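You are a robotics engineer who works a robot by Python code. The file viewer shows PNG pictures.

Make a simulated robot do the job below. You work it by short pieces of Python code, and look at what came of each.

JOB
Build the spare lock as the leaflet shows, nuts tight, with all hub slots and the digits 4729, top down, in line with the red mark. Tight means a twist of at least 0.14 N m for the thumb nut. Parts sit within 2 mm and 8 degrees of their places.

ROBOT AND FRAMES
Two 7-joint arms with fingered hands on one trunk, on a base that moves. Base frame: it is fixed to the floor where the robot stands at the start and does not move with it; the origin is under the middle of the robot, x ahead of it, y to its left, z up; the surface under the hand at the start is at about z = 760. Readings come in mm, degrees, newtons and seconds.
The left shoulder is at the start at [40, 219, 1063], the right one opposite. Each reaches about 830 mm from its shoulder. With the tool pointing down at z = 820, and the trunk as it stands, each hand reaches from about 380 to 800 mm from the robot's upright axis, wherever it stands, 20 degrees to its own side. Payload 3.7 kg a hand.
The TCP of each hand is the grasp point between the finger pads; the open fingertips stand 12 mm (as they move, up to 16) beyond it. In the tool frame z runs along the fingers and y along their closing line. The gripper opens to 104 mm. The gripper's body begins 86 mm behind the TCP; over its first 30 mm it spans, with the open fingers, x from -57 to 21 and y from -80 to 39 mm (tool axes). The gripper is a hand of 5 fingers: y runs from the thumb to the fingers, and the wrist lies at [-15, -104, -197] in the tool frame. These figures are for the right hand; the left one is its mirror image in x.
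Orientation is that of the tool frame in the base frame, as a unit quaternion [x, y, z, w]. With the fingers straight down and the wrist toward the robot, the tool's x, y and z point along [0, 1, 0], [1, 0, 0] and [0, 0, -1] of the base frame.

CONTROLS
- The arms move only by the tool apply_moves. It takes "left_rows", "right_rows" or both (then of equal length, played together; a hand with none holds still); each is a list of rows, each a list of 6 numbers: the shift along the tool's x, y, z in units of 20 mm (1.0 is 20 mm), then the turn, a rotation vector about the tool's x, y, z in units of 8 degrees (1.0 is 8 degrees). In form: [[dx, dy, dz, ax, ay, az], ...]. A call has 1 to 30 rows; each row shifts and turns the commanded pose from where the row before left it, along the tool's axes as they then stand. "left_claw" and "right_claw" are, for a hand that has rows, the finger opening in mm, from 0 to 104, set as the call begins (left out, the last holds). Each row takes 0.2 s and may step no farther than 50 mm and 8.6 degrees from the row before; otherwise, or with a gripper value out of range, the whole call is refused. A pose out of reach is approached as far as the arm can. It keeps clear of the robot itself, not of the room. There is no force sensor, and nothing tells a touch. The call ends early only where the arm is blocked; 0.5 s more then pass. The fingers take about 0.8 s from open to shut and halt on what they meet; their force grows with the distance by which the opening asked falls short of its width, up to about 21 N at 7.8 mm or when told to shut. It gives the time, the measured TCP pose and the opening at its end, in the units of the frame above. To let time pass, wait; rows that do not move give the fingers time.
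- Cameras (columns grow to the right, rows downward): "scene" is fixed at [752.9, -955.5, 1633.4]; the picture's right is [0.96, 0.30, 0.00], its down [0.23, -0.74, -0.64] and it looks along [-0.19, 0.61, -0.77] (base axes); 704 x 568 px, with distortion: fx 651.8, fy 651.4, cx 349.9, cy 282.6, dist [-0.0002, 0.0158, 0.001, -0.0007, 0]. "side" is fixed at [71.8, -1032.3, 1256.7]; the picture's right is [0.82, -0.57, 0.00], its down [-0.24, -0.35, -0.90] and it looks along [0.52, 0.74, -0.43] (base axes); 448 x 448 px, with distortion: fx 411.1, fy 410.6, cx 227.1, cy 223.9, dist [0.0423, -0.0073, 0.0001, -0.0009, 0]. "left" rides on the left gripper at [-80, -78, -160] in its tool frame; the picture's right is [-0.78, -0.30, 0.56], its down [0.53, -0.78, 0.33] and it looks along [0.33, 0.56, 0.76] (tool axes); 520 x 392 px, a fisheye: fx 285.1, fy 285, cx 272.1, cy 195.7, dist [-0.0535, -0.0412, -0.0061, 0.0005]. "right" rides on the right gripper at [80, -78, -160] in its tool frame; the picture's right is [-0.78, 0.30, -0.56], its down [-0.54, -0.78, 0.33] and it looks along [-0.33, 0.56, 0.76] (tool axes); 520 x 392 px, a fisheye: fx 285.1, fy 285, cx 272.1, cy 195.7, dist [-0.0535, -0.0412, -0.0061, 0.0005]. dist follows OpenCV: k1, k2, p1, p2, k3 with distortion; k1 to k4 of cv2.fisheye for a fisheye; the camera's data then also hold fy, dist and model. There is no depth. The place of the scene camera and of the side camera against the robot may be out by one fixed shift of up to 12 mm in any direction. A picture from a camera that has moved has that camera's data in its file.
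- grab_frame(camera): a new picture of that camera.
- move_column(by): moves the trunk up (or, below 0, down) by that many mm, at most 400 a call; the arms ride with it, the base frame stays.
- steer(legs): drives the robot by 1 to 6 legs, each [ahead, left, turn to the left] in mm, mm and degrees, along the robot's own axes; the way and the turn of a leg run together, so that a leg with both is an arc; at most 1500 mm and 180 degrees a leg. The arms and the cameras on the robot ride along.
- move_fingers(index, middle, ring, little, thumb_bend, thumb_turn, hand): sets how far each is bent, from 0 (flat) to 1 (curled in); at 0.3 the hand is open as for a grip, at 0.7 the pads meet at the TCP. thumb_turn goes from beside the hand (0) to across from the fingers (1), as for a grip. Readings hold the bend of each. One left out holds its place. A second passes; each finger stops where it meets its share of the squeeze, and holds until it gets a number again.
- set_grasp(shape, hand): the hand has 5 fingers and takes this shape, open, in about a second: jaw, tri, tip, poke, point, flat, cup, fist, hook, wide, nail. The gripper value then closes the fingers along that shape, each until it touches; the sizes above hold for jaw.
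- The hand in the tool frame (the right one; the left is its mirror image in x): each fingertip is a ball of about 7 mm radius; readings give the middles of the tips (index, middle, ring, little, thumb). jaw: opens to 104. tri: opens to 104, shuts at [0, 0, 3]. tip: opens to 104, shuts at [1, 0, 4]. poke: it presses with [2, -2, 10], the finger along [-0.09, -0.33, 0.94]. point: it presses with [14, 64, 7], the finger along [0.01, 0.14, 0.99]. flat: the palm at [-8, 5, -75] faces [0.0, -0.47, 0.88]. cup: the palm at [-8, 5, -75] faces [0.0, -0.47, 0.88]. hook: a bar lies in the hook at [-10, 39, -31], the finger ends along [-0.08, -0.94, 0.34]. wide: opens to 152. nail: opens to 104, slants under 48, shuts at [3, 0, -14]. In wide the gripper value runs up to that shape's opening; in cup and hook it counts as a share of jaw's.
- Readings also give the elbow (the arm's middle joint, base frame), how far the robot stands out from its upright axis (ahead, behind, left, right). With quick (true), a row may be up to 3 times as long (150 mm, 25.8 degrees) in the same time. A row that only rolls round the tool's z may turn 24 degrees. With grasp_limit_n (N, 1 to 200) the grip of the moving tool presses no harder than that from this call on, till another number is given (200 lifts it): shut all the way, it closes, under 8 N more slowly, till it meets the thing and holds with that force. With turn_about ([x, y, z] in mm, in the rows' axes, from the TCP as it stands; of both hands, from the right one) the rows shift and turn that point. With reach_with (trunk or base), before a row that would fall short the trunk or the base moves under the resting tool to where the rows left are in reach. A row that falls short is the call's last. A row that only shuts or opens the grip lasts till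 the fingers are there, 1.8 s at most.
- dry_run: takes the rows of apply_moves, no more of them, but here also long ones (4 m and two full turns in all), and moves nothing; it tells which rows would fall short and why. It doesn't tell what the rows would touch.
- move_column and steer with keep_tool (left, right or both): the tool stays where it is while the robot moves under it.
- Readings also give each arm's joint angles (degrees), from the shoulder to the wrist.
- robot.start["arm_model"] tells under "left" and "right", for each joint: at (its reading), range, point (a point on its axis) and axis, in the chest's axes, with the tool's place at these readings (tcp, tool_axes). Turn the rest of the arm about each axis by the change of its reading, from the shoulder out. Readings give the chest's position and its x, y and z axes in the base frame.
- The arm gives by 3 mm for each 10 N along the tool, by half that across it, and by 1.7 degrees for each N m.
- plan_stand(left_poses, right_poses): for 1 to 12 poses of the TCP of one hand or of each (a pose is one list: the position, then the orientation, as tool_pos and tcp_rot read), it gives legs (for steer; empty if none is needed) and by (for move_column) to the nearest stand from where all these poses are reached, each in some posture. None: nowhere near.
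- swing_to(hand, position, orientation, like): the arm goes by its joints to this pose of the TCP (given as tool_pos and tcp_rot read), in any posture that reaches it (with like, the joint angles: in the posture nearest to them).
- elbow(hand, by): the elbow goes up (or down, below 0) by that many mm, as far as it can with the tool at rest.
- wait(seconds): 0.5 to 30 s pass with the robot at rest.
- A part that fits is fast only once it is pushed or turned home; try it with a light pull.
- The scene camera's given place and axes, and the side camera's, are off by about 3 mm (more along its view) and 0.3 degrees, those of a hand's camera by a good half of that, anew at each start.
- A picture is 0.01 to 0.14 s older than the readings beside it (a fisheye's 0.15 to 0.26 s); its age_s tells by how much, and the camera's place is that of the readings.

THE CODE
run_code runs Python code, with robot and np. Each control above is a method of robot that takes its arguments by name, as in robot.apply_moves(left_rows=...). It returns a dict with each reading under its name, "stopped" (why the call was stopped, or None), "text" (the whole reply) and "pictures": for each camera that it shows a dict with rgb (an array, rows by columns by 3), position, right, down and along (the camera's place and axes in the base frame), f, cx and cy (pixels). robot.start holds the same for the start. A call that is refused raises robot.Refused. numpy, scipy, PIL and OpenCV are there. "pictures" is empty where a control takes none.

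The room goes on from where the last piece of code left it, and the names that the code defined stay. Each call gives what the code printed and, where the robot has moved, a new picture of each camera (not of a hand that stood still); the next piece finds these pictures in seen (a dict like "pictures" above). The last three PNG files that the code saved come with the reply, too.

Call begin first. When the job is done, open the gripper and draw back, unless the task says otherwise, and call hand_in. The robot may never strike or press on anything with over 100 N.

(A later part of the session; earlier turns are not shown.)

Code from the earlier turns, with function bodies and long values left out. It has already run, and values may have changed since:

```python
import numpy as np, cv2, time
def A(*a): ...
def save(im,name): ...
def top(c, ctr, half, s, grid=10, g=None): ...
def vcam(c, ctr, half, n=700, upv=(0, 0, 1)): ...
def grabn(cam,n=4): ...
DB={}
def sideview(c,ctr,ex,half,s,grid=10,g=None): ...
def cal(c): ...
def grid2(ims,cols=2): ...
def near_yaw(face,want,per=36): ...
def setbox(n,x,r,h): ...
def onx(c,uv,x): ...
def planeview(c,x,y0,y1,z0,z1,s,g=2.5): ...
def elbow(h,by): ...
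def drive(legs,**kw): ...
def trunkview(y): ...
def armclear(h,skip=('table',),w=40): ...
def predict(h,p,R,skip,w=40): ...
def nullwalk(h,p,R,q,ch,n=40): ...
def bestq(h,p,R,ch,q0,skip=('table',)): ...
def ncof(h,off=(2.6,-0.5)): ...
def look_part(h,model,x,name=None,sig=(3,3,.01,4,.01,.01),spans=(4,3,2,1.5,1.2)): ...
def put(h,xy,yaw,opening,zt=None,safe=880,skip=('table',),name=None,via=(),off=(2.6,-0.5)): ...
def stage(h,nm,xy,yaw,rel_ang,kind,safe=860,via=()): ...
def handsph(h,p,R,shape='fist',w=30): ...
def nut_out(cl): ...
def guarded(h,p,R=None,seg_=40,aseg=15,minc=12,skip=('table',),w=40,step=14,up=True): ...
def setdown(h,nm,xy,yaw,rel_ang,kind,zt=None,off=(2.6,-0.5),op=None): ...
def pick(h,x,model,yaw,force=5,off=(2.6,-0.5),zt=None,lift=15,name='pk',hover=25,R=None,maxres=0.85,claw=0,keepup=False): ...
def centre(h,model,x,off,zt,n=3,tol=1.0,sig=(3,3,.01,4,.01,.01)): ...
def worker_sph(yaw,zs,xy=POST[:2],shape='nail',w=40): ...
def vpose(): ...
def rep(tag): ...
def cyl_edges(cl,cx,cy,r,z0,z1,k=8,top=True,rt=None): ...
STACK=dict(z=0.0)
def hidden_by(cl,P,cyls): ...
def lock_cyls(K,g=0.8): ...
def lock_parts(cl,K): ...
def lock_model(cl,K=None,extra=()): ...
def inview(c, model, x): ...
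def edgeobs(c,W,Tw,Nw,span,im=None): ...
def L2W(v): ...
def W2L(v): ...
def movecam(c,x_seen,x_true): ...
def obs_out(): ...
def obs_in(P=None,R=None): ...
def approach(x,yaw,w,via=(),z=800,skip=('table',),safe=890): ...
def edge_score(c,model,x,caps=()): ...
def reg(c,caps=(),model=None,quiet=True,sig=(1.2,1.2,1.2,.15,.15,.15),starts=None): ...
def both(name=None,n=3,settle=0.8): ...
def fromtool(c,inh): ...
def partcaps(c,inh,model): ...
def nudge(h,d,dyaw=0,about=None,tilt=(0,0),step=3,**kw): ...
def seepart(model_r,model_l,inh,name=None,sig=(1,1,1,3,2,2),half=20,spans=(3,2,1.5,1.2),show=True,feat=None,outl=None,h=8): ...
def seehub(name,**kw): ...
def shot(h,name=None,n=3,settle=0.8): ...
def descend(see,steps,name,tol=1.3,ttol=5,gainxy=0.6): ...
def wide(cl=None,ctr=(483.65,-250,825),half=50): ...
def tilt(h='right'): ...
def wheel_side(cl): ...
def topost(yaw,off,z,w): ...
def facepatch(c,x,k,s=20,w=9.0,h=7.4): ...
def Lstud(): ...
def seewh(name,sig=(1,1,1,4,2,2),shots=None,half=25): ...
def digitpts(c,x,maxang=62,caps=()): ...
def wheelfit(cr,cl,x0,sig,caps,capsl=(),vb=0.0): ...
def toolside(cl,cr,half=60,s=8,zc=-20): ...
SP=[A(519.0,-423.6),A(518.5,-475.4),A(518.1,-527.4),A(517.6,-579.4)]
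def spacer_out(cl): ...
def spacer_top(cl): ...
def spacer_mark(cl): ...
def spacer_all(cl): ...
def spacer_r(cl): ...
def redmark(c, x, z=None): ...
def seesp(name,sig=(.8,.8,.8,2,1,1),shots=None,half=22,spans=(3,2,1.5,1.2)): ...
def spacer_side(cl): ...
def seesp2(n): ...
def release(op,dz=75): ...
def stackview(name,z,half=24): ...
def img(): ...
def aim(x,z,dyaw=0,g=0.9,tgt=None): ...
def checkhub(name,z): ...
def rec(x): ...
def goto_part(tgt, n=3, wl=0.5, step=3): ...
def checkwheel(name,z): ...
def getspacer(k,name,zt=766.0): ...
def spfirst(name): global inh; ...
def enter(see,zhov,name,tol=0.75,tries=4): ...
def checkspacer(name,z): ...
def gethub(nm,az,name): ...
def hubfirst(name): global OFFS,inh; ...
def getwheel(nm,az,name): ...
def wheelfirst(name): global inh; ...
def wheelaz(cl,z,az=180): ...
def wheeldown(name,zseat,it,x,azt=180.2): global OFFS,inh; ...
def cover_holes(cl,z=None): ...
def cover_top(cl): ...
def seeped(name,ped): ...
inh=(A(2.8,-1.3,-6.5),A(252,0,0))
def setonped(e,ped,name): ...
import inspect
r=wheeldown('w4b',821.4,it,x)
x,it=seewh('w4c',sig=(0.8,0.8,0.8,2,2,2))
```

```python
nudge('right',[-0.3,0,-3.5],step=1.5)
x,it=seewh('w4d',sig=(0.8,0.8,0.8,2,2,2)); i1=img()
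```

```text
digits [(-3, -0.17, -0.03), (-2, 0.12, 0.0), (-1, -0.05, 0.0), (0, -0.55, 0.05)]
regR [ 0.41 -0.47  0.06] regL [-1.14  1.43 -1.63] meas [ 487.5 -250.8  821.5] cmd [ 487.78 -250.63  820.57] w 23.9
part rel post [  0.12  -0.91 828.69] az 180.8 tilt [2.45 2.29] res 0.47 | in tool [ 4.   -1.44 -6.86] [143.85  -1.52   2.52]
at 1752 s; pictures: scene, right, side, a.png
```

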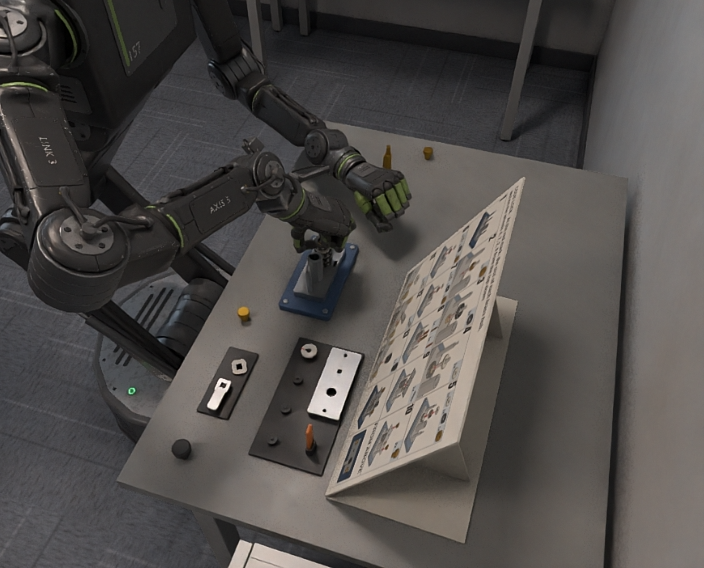

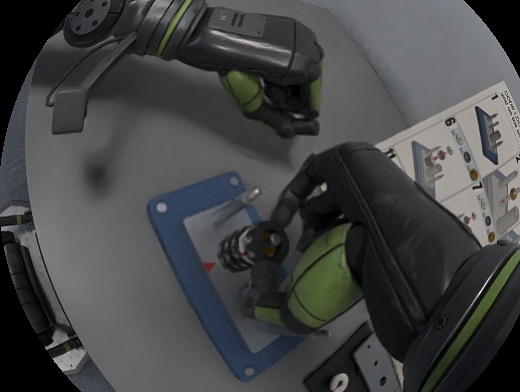

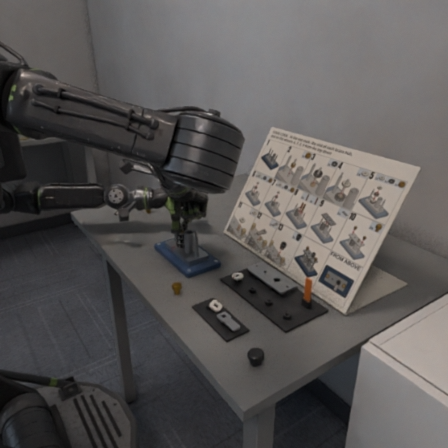

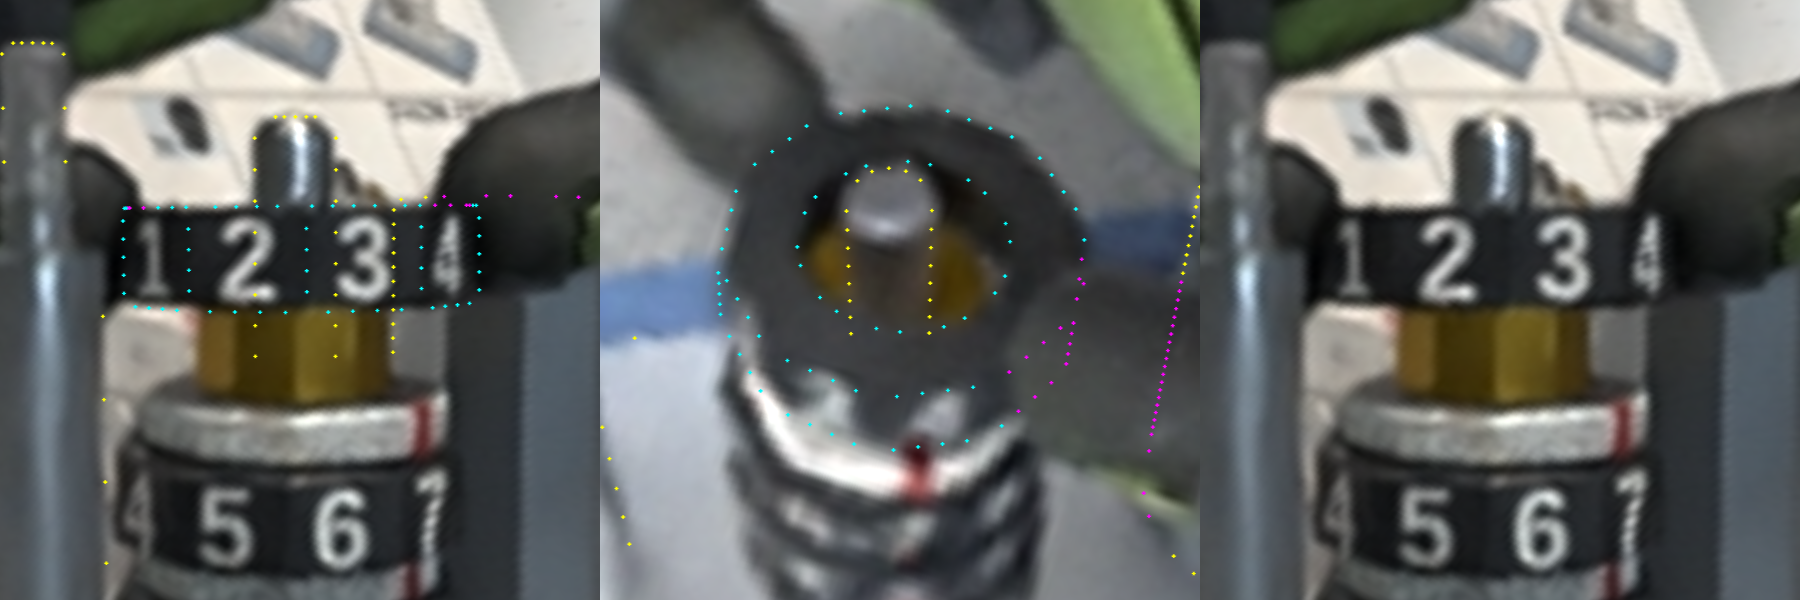

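```python
nudge('right',[0,0.8,-0.5],step=1.5)
nudge('right',[0,0,-2.7],step=1.5)
x,it=seewh('w4e',sig=(0.8,0.8,0.8,2,2,2))
```

```text
digits [(-3, -0.03, -0.08), (-2, 0.05, 0.05), (-1, -0.05, -0.05), (0, -0.5, -0.08)]
regR [-0.21 -1.41 -0.11] regL [-1.21  1.46 -1.61] meas [ 486.2 -250.4  819.5] cmd [ 487.78 -249.83  817.37] w 23.5
part rel post [ -0.08   0.3  825.64] az 181.7 tilt [0.95 1.49] res 0.50 | in tool [ 3.52 -1.26 -5.89] [144.62  -1.29   0.81]
at 1754 s; pictures: scene, side, a.png
```

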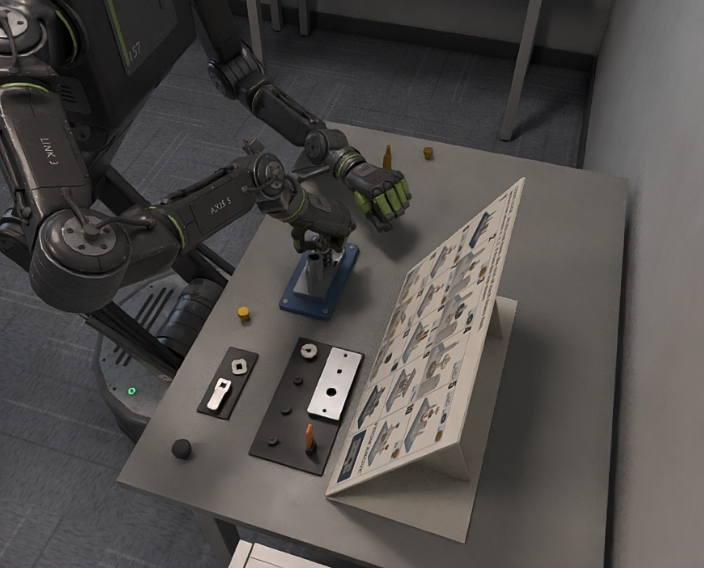

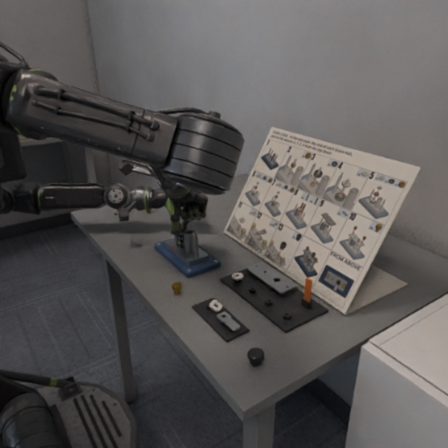

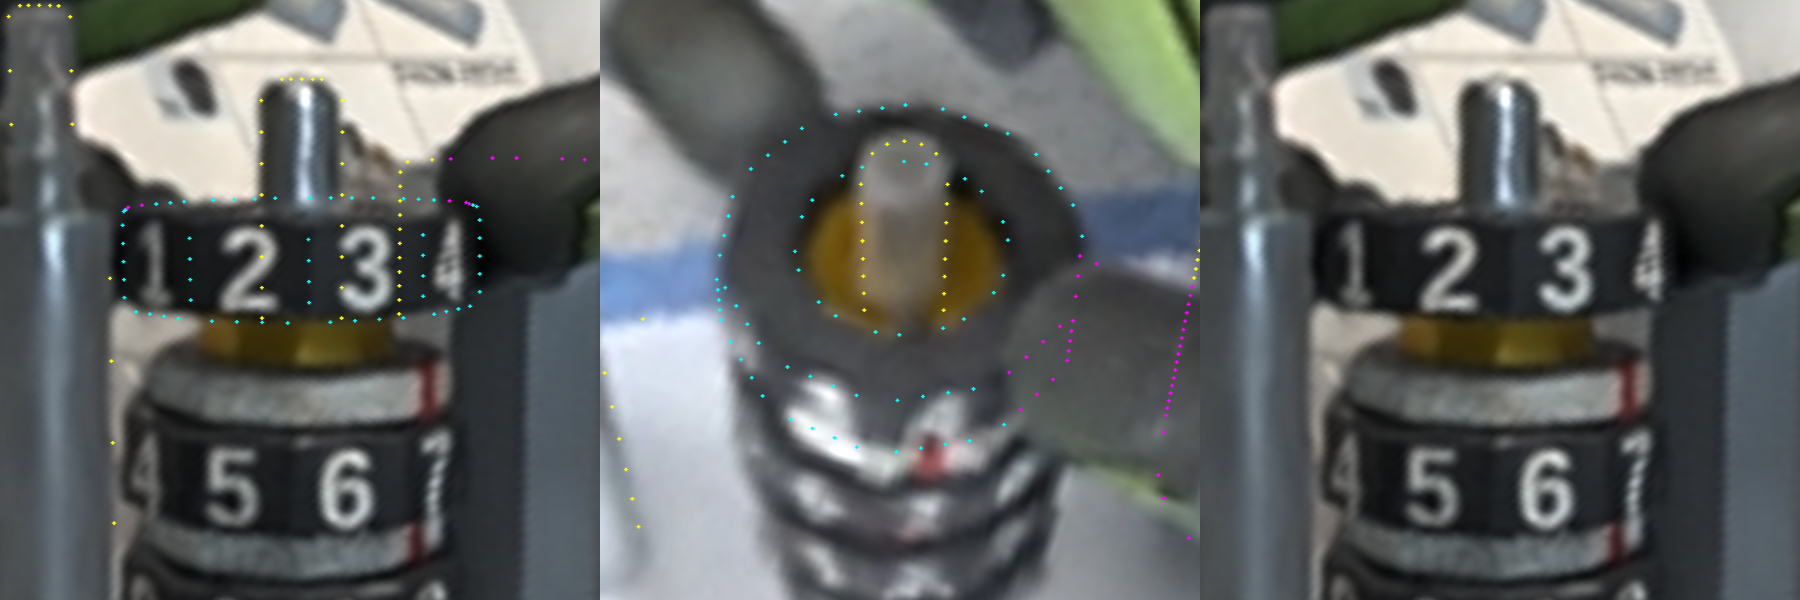

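```python
nudge('right',[0,0,-3.4],-0.8,about=inh[0],step=1.5)
x,it=seewh('w4f',sig=(0.8,0.8,0.8,2,2,2))
```

```text
digits [(-2, 0.05, -0.05), (-1, 0.05, 0.05), (0, -0.2, 0.02)]
regR [ 0.03 -0.41 -0.45] regL [-1.06  1.49 -1.8 ] meas [ 487.4 -249.2  815.9] cmd [ 487.75 -249.87  813.97] w 23.4
part rel post [  0.42   0.84 822.78] az 180.5 tilt [0.42 0.88] res 0.54 | in tool [ 3.75 -1.01 -6.27] [143.82  -1.46  -0.12]
at 1756 s; pictures: scene, right, side, a.png
```

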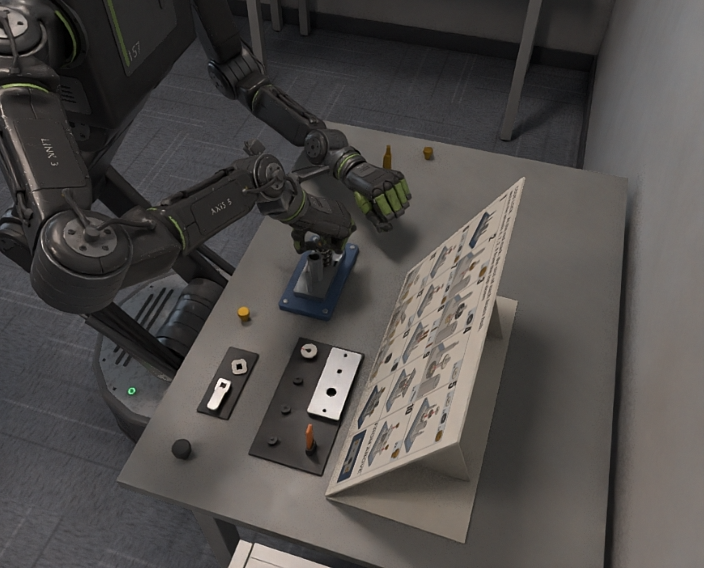

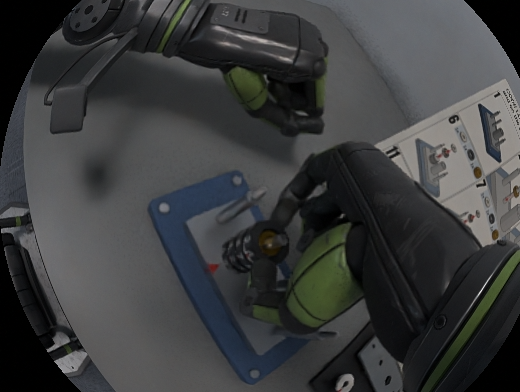

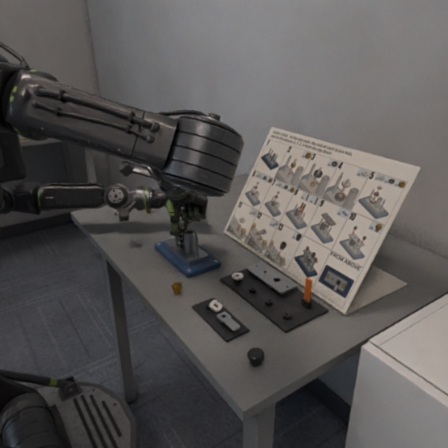

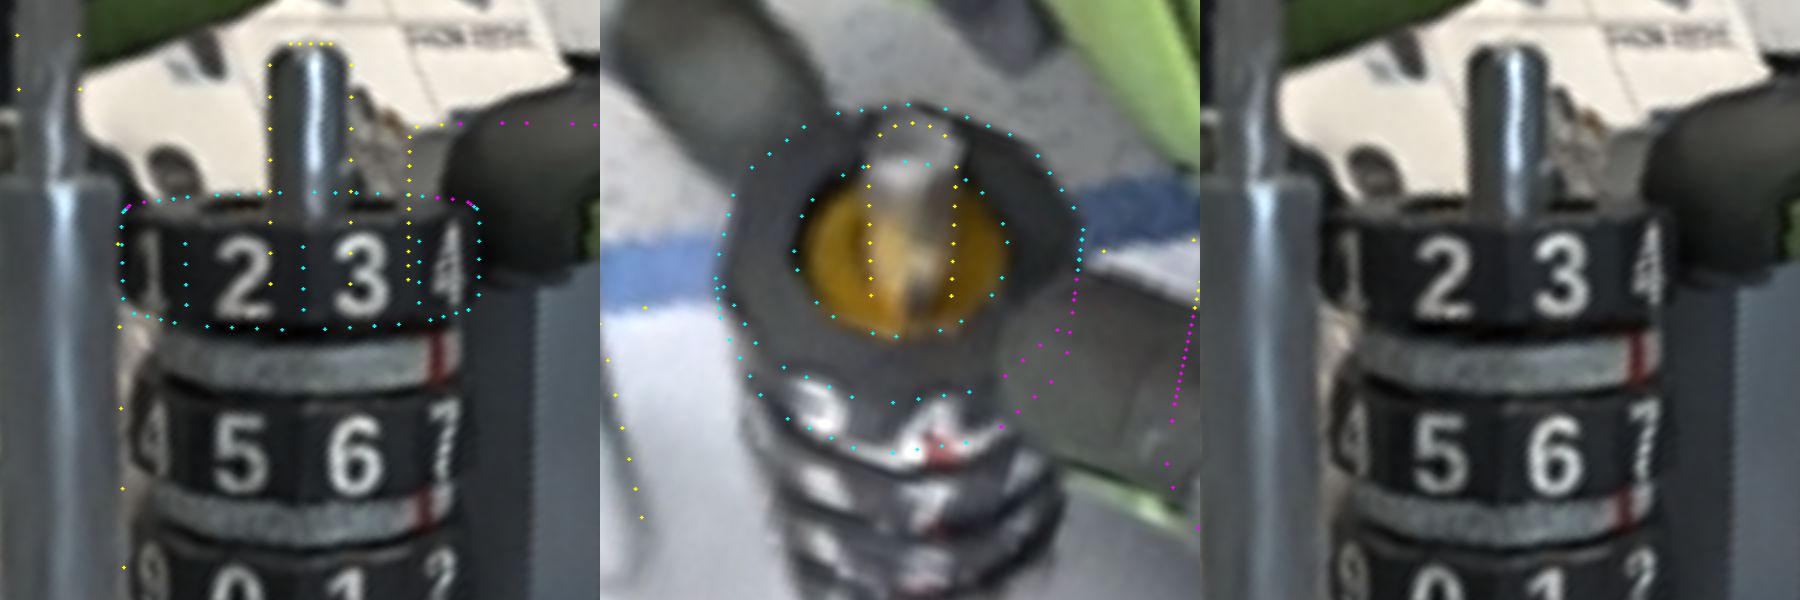

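```python
nudge('right',[0,-0.4,-0.8],step=1.5)
release(33,50)
r=checkwheel('w4g',821.4)
STACK['z']=44
```

```text
wheel at [  0.06  -0.06 785.28] az 179.3 from 4 digits
wheel at [  0.35   0.37 797.06] az 176.4 from 3 digits
wheel at [  0.46   0.09 809.22] az 177.2 from 4 digits
wheel at [  0.19   1.28 821.49] az 181.7 from 4 digits
at 1762 s; pictures: scene, right, side, a.png
```

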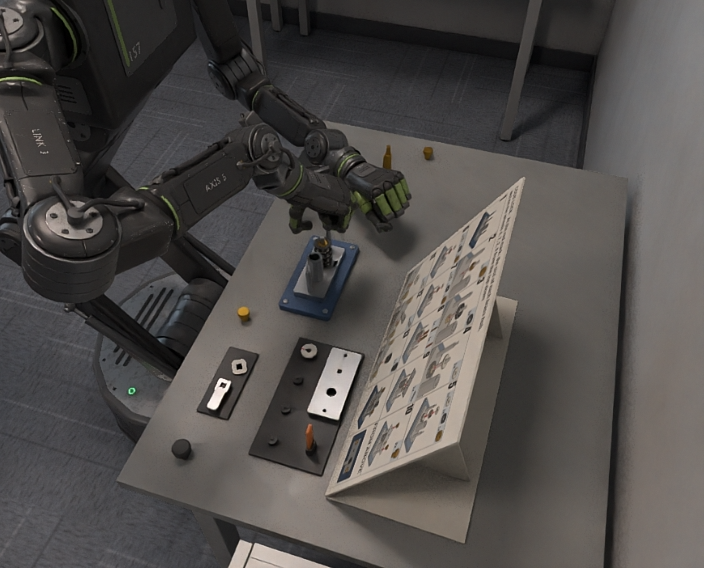

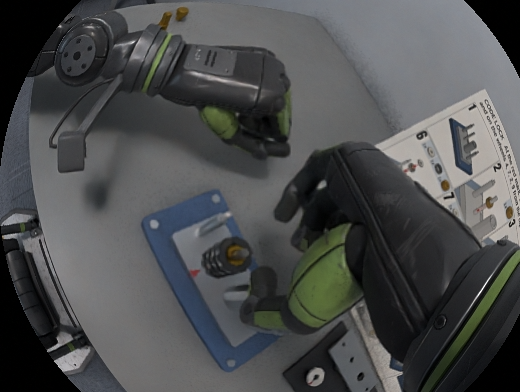

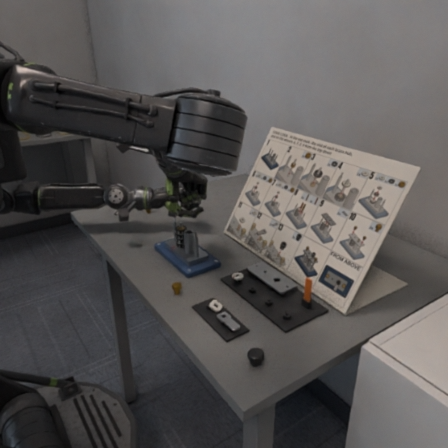

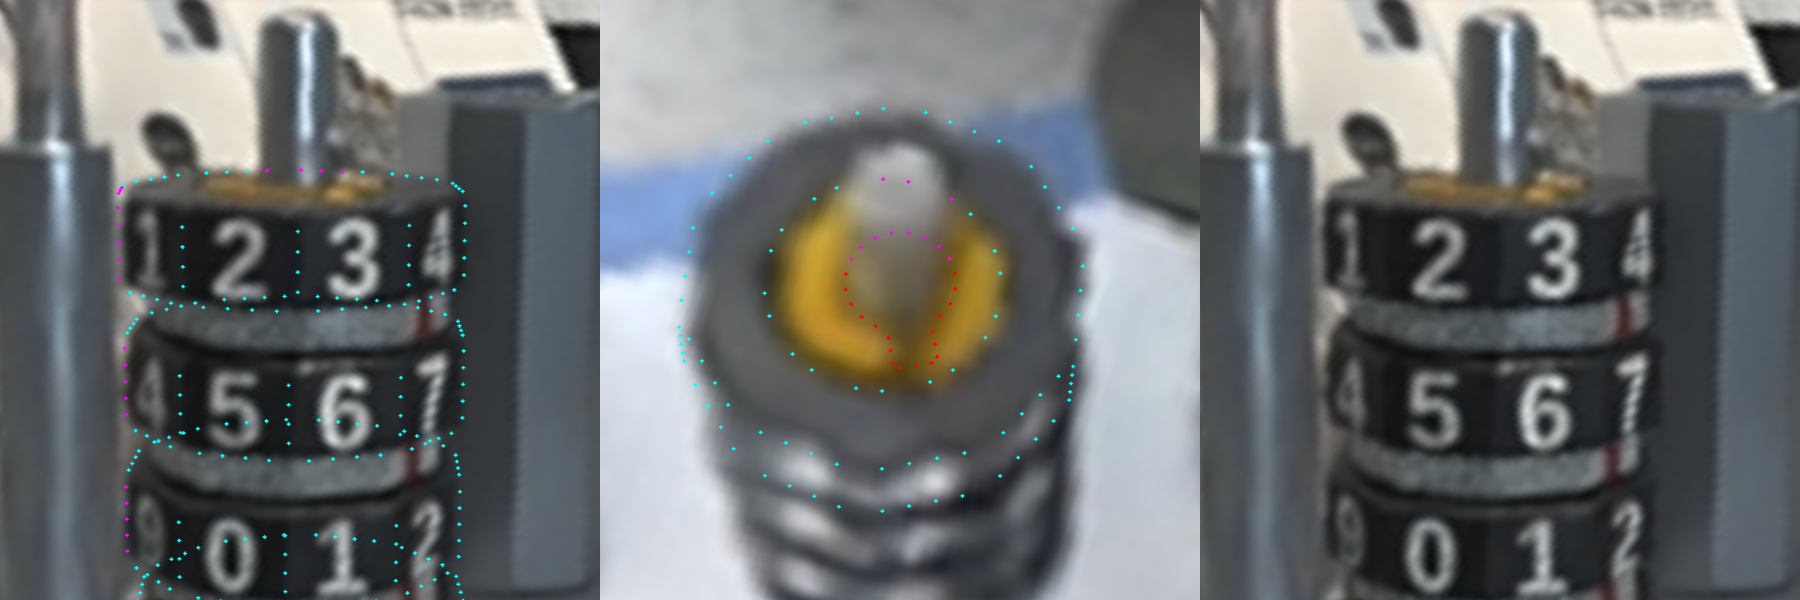

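```python
print(SP)
r=getspacer(0,'v',zt=766.3)
```

```text
[array([ 519. , -423.6]), array([ 518.17, -475.81]), array([ 518.1, -527.4]), array([ 517.6, -579.4])]
clear 25 tray, gap 52; every row is in reach
right at [ 518.8 -424.5  803. ] err [-2.82  0.66  3.  ] [ 0.05  0.36 -0.41] w 35.4 t 1766.6
fit [ 519.59 -425.15  774.    180.15    0.      0.  ] sd [0.1  0.09 0.01 1.66 0.01 0.01] res 0.38 n [40]
fit [ 520.32 -425.17  774.    180.72    0.      0.  ] sd [0.11 0.08 0.01 1.63 0.01 0.01] res 0.54 n [44]
fit [ 520.21 -425.06  774.    179.55    0.      0.  ] sd [0.09 0.07 0.01 1.51 0.01 0.01] res 0.35 n [44]
fit [ 520.07 -424.14  774.    179.68    0.      0.  ] sd [0.09 0.07 0.01 1.47 0.01 0.01] res 0.38 n [44]
last miss (tool) [-0.32 -0.18  0.  ] yaw 36.0 part 179.6791421040584
right at [ 521.2 -427.3  765.4] err [-3.75  0.99  1.94] [-0.05  0.41 -0.41] w 19.6 t 1775.8
width 19.0 [  2.4  15.8 -12.8   2.4 -19.2 -14.9]
at 1779 s; pictures: scene, right, side, a.png, b.png
```

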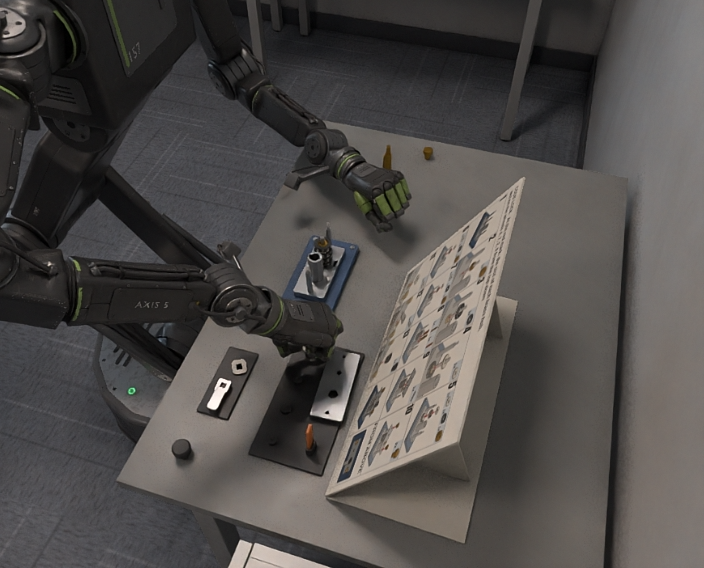

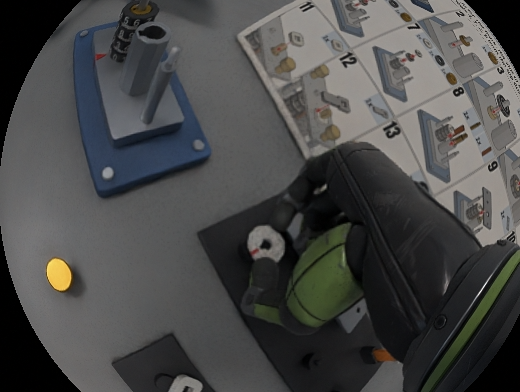

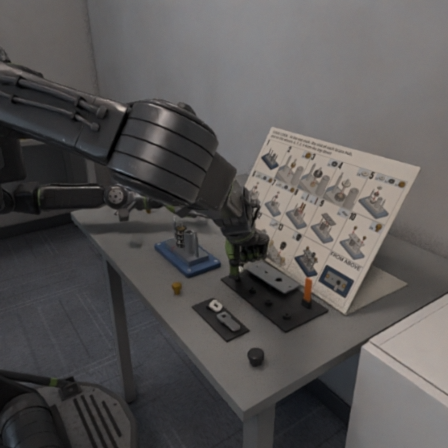

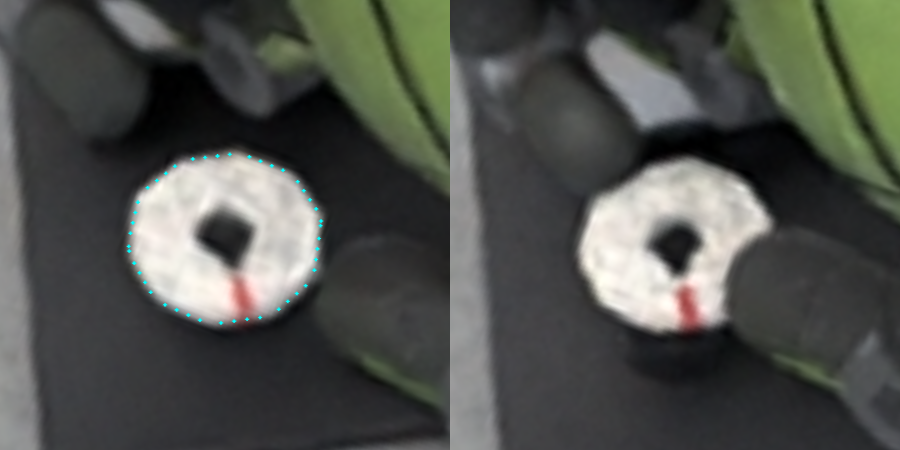

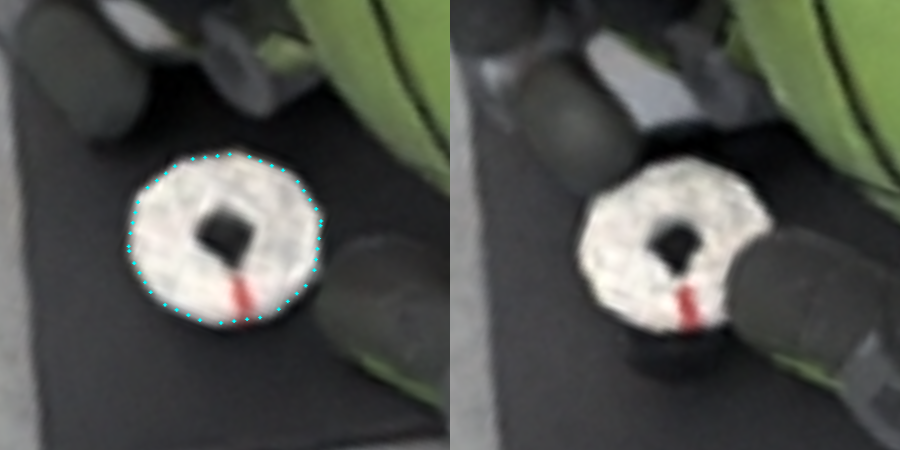

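```python
topost(36.5,(3,-1.6,-6),852,20)
r=spfirst('v0')
x,it=r[:2] if r is not None else (x,it)
print(inh)
```

```text
clear 23 tray, gap 62; every row is in reach
right at [ 485.7 -247.3  887.7] err [-1.02  1.16  2.7 ] [ 0.05  0.36 -0.4 ] w 18.8 t 1782.6
0 1.501 [145.38   4.71  -2.55]
-8 1.475 [144.73   5.74  -5.92]
8 1.373 [143.19   1.64   7.54]
regR [-0.34 -0.01 -0.61] regL [-0.88  1.12 -1.75] meas [ 487.6 -249.6  847.2] cmd [ 488.05 -249.94  844.44] w 18.8
part rel post [  0.42  -0.11 854.25] az 182.1 red 179.4 tilt [-4.89  2.79] res 0.54 | in tool [ 3.04 -1.75 -5.79] [146.09   4.85  -2.66]
(array([ 3.06, -1.71, -5.8 ]), array([145.38,   4.71,  -2.55]))
at 1787 s; pictures: scene, right, side, a.png
```

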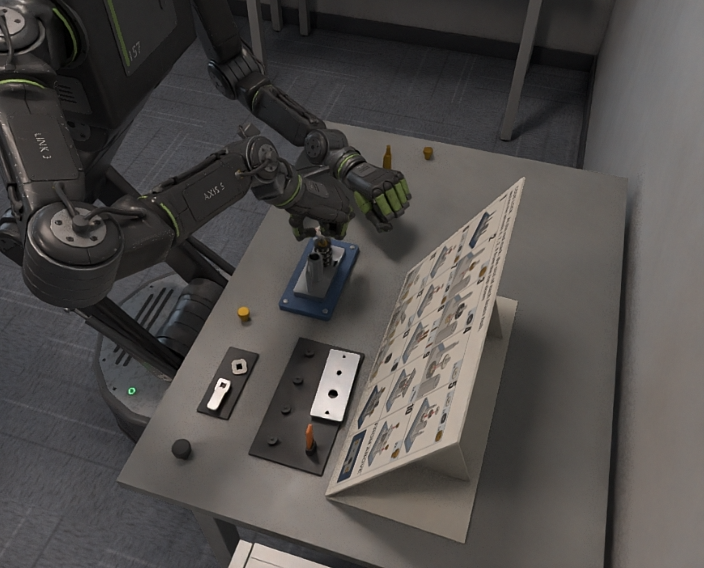

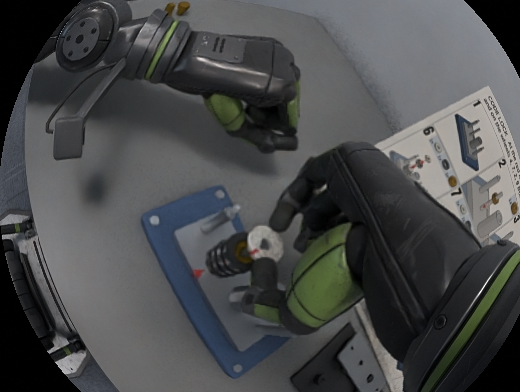

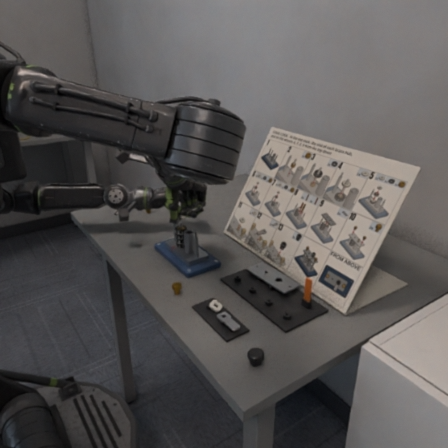

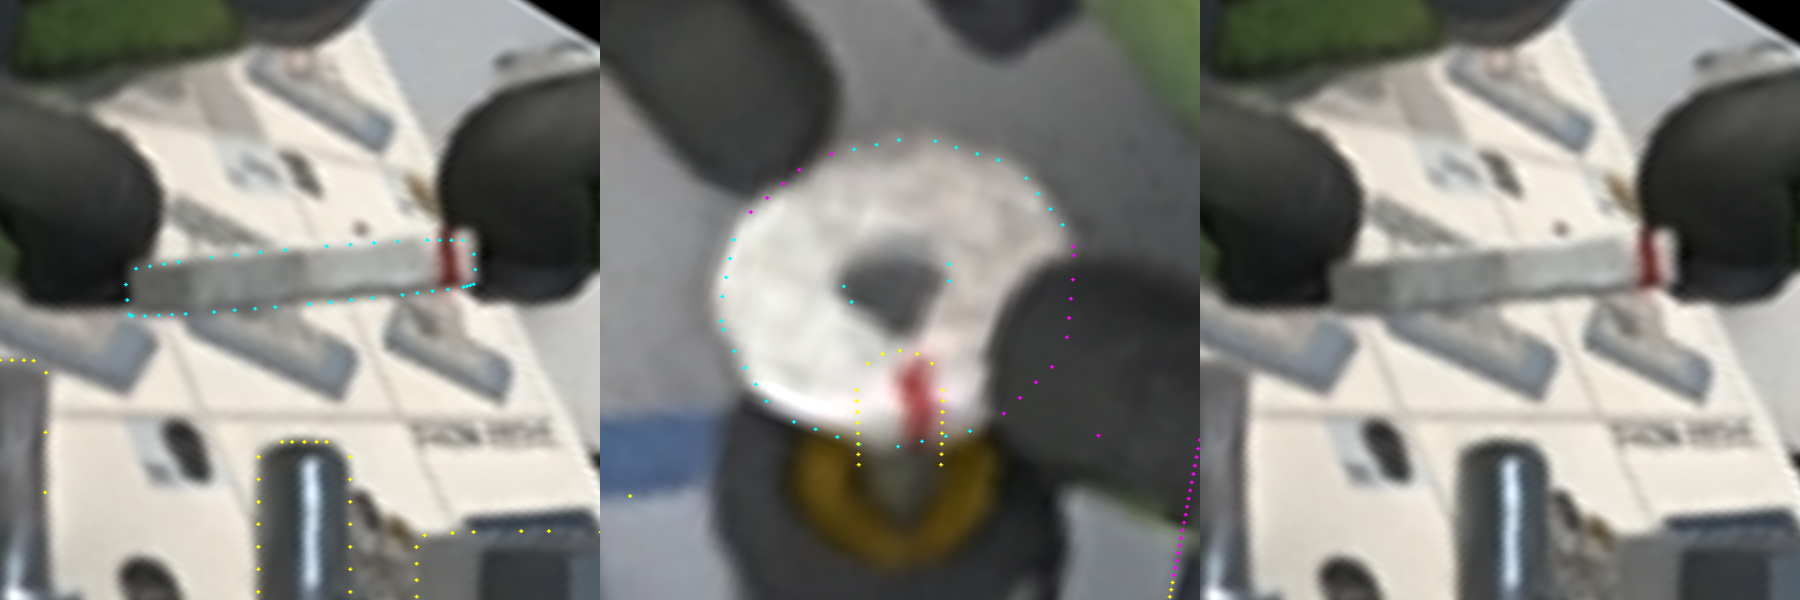

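```python
print(len(DB)); print([k for k in DB.keys()])
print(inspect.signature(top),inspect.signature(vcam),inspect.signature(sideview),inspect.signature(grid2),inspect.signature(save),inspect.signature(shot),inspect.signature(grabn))
```

```text
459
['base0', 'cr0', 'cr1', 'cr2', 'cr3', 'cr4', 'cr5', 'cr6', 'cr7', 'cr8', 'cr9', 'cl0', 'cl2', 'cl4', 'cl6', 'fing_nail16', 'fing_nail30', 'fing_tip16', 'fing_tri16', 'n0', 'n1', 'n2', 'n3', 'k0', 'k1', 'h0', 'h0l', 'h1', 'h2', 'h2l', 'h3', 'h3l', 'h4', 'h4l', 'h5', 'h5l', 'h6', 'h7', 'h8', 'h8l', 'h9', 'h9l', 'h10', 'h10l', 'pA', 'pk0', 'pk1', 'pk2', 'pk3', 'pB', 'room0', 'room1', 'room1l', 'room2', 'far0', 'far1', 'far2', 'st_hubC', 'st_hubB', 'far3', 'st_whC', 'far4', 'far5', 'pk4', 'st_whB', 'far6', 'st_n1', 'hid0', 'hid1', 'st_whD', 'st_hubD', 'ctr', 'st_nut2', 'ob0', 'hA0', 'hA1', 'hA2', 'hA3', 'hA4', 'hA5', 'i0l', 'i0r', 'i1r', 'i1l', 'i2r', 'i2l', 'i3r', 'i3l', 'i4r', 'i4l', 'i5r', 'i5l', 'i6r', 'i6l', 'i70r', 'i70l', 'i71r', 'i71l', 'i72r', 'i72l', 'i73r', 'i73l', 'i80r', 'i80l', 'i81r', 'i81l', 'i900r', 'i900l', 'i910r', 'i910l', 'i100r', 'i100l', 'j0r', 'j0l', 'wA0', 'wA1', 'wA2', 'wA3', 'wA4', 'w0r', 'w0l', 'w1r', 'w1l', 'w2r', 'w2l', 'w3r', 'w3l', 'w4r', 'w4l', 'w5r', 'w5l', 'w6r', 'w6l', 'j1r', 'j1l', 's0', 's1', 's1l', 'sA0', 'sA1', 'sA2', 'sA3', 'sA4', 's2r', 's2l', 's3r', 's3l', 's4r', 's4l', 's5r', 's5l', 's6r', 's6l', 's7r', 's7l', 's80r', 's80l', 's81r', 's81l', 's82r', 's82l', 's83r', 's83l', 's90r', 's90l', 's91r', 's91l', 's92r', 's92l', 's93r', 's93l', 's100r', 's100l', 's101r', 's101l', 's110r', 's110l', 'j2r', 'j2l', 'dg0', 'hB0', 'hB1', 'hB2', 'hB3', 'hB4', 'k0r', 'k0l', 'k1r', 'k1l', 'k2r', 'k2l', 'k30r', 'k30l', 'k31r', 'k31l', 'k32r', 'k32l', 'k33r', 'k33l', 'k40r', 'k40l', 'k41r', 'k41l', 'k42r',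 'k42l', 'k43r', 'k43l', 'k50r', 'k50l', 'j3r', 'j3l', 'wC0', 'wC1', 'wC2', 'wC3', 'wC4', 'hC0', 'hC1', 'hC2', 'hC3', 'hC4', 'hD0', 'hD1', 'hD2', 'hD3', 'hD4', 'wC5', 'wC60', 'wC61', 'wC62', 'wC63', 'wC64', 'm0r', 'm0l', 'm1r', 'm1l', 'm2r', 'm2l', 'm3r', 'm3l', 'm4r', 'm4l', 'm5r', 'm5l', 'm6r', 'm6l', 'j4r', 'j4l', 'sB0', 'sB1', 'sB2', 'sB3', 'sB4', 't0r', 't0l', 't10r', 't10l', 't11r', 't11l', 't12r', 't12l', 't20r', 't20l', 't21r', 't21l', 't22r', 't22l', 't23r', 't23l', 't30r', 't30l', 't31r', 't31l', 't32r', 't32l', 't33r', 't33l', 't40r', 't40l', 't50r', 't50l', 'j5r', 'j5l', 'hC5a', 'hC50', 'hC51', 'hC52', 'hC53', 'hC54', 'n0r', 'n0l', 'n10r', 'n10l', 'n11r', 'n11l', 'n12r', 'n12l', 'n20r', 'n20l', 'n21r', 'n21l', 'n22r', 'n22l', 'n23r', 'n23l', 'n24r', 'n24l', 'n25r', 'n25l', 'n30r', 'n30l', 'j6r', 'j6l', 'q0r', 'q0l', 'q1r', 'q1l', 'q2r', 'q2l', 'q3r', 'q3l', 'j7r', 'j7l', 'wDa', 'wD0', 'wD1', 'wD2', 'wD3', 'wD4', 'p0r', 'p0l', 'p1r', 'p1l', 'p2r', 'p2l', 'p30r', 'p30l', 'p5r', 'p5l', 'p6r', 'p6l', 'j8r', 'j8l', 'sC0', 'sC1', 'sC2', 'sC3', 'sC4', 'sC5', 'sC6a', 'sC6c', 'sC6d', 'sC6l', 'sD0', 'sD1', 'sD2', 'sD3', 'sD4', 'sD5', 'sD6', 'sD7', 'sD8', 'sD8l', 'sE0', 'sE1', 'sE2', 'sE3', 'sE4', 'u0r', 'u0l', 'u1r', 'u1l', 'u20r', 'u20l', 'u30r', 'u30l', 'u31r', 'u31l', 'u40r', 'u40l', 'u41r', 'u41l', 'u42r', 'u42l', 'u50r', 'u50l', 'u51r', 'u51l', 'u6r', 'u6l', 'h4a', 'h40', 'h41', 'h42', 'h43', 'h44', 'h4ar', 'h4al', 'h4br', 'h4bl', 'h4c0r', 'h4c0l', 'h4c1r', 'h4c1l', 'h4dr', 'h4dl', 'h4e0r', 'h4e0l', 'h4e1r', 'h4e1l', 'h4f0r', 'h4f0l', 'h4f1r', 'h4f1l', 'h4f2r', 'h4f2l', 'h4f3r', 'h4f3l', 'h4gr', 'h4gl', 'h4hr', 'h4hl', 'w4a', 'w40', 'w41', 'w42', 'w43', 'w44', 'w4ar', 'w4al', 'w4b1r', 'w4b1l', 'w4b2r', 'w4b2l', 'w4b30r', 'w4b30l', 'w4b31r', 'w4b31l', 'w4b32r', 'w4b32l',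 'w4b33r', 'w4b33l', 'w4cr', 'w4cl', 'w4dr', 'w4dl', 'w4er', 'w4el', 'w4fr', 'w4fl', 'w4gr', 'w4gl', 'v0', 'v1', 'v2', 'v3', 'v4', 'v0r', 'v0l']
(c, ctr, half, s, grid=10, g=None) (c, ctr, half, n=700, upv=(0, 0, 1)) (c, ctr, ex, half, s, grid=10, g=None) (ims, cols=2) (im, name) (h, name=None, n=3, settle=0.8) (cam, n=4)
at 1787 s; pictures: none, as the robot has not moved
```

```python
ims=[]
for k in ['sA3','sB3','sE3','v3','s2r','t0r','u0r','v0r']:
    c=cal(DB[k]) if 'caps' not in DB[k] and False else DB[k]
    p,R=c['tool']
    ctr=p+R@A([3,-1.5,-7.5 if k.endswith('r') else -3])
    v=vcam(c,ctr,22,n=450)
    v=v if isinstance(v,np.ndarray) else (v['rgb'] if isinstance(v,dict) else v[0])
    ims.append(np.clip(v*1.3,0,255).astype(np.uint8))
save(grid2(ims,4),'a.png')
```

```text
at 1787 s; pictures: a.png
```

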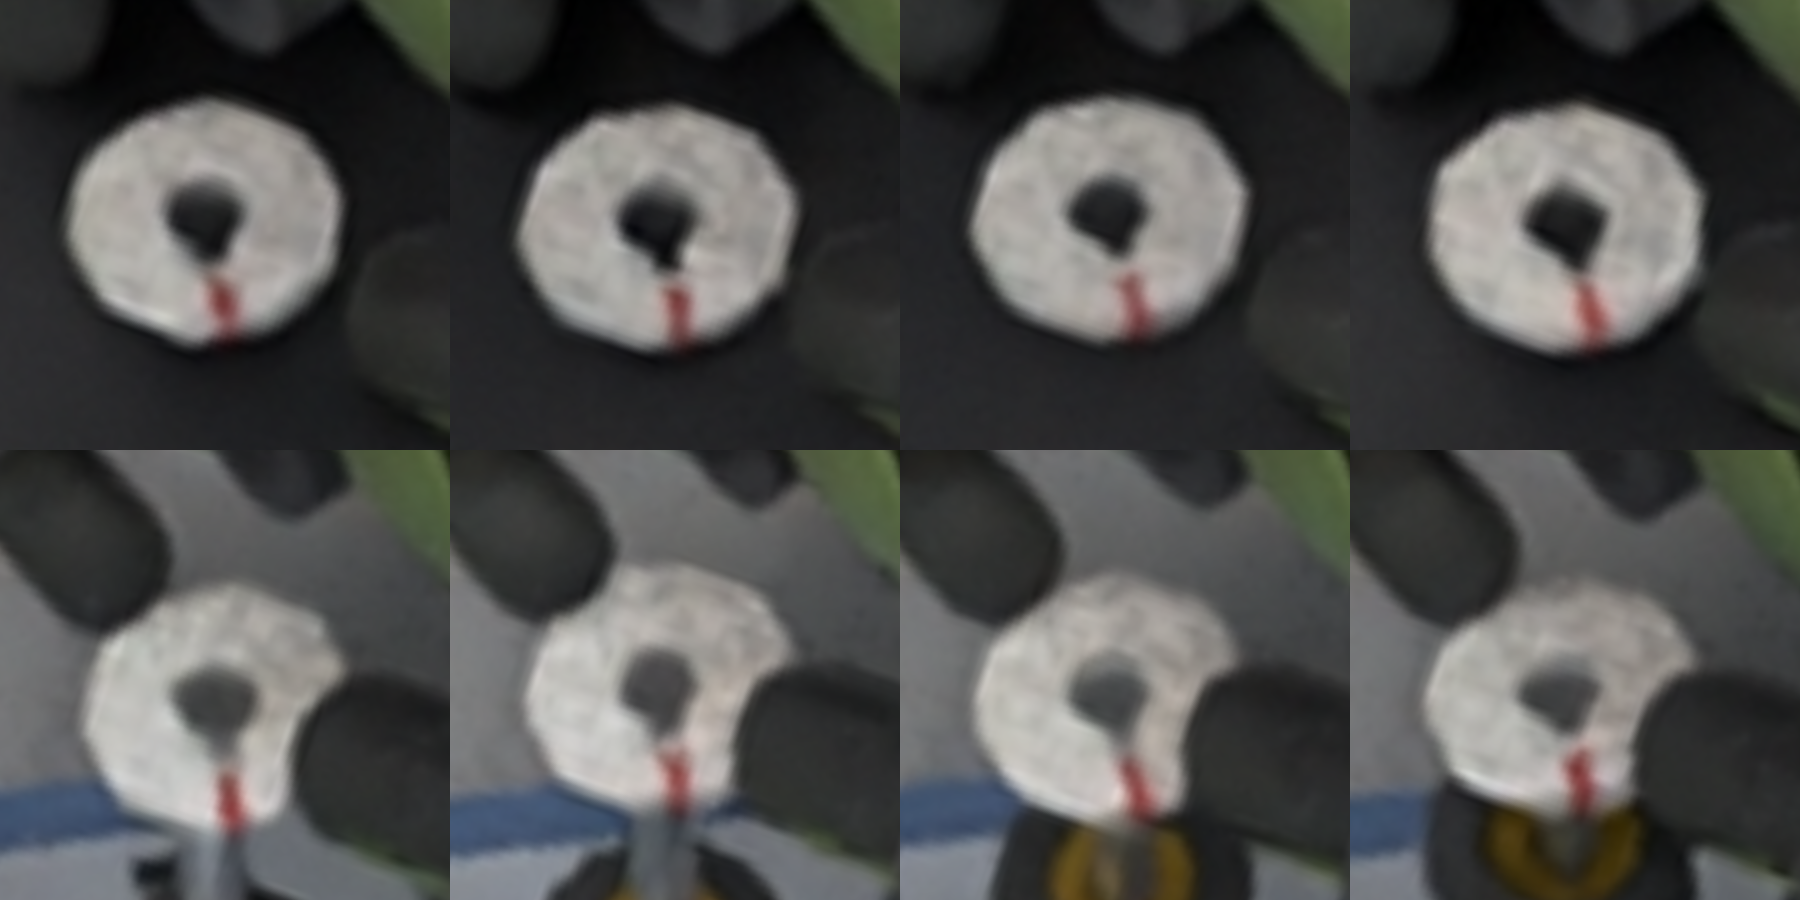

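```python
nudge('right',[0,0,-3],-0.5,about=inh[0],tilt=(3.5,-2.0))
x,it=seesp2('v1a'); OFFS=[]; rec(x)
r=enter(seesp2,846.4,'v2a'); print(r[0],r[2])
```

```text
regR [-0.26 -0.05 -0.12] regL [-0.79  1.13 -1.33] meas [ 486.9 -248.6  843.3] cmd [ 488.24 -249.61  841.48] w 18.8
part rel post [  0.03  -0.21 850.13] az 180.4 red 180.5 tilt [ 0.26 -1.06] res 0.52 | in tool [ 3.25 -1.45 -6.42] [144.3    2.3   -2.34]
regR [0.11 0.28 0.35] regL [-1.17  1.42 -1.1 ] meas [ 486.7 -247.2  840.3] cmd [ 488.21 -249.4   837.75] w 18.8
part rel post [ -0.89   1.06 846.77] az 181.4 red 179.8 tilt [0.53 1.25] res 0.53 | in tool [ 3.37 -1.83 -6.24] [145.17   3.96  -0.7 ]
regR [ 0.43 -0.43  0.45] regL [-1.09  1.41 -1.13] meas [ 487.8 -248.6  841.2] cmd [ 488.89 -250.22  838.06] w 18.8
part rel post [  0.29   0.27 846.55] az 181.6 red 180.2 tilt [-1.66 -0.18] res 0.52 | in tool [ 3.21 -1.67 -6.17] [145.51   4.1   -3.28]
[ 483.94 -246.73  846.55  181.6    -1.66   -0.18] True
at 1792 s; pictures: scene, right, side, a.png
```

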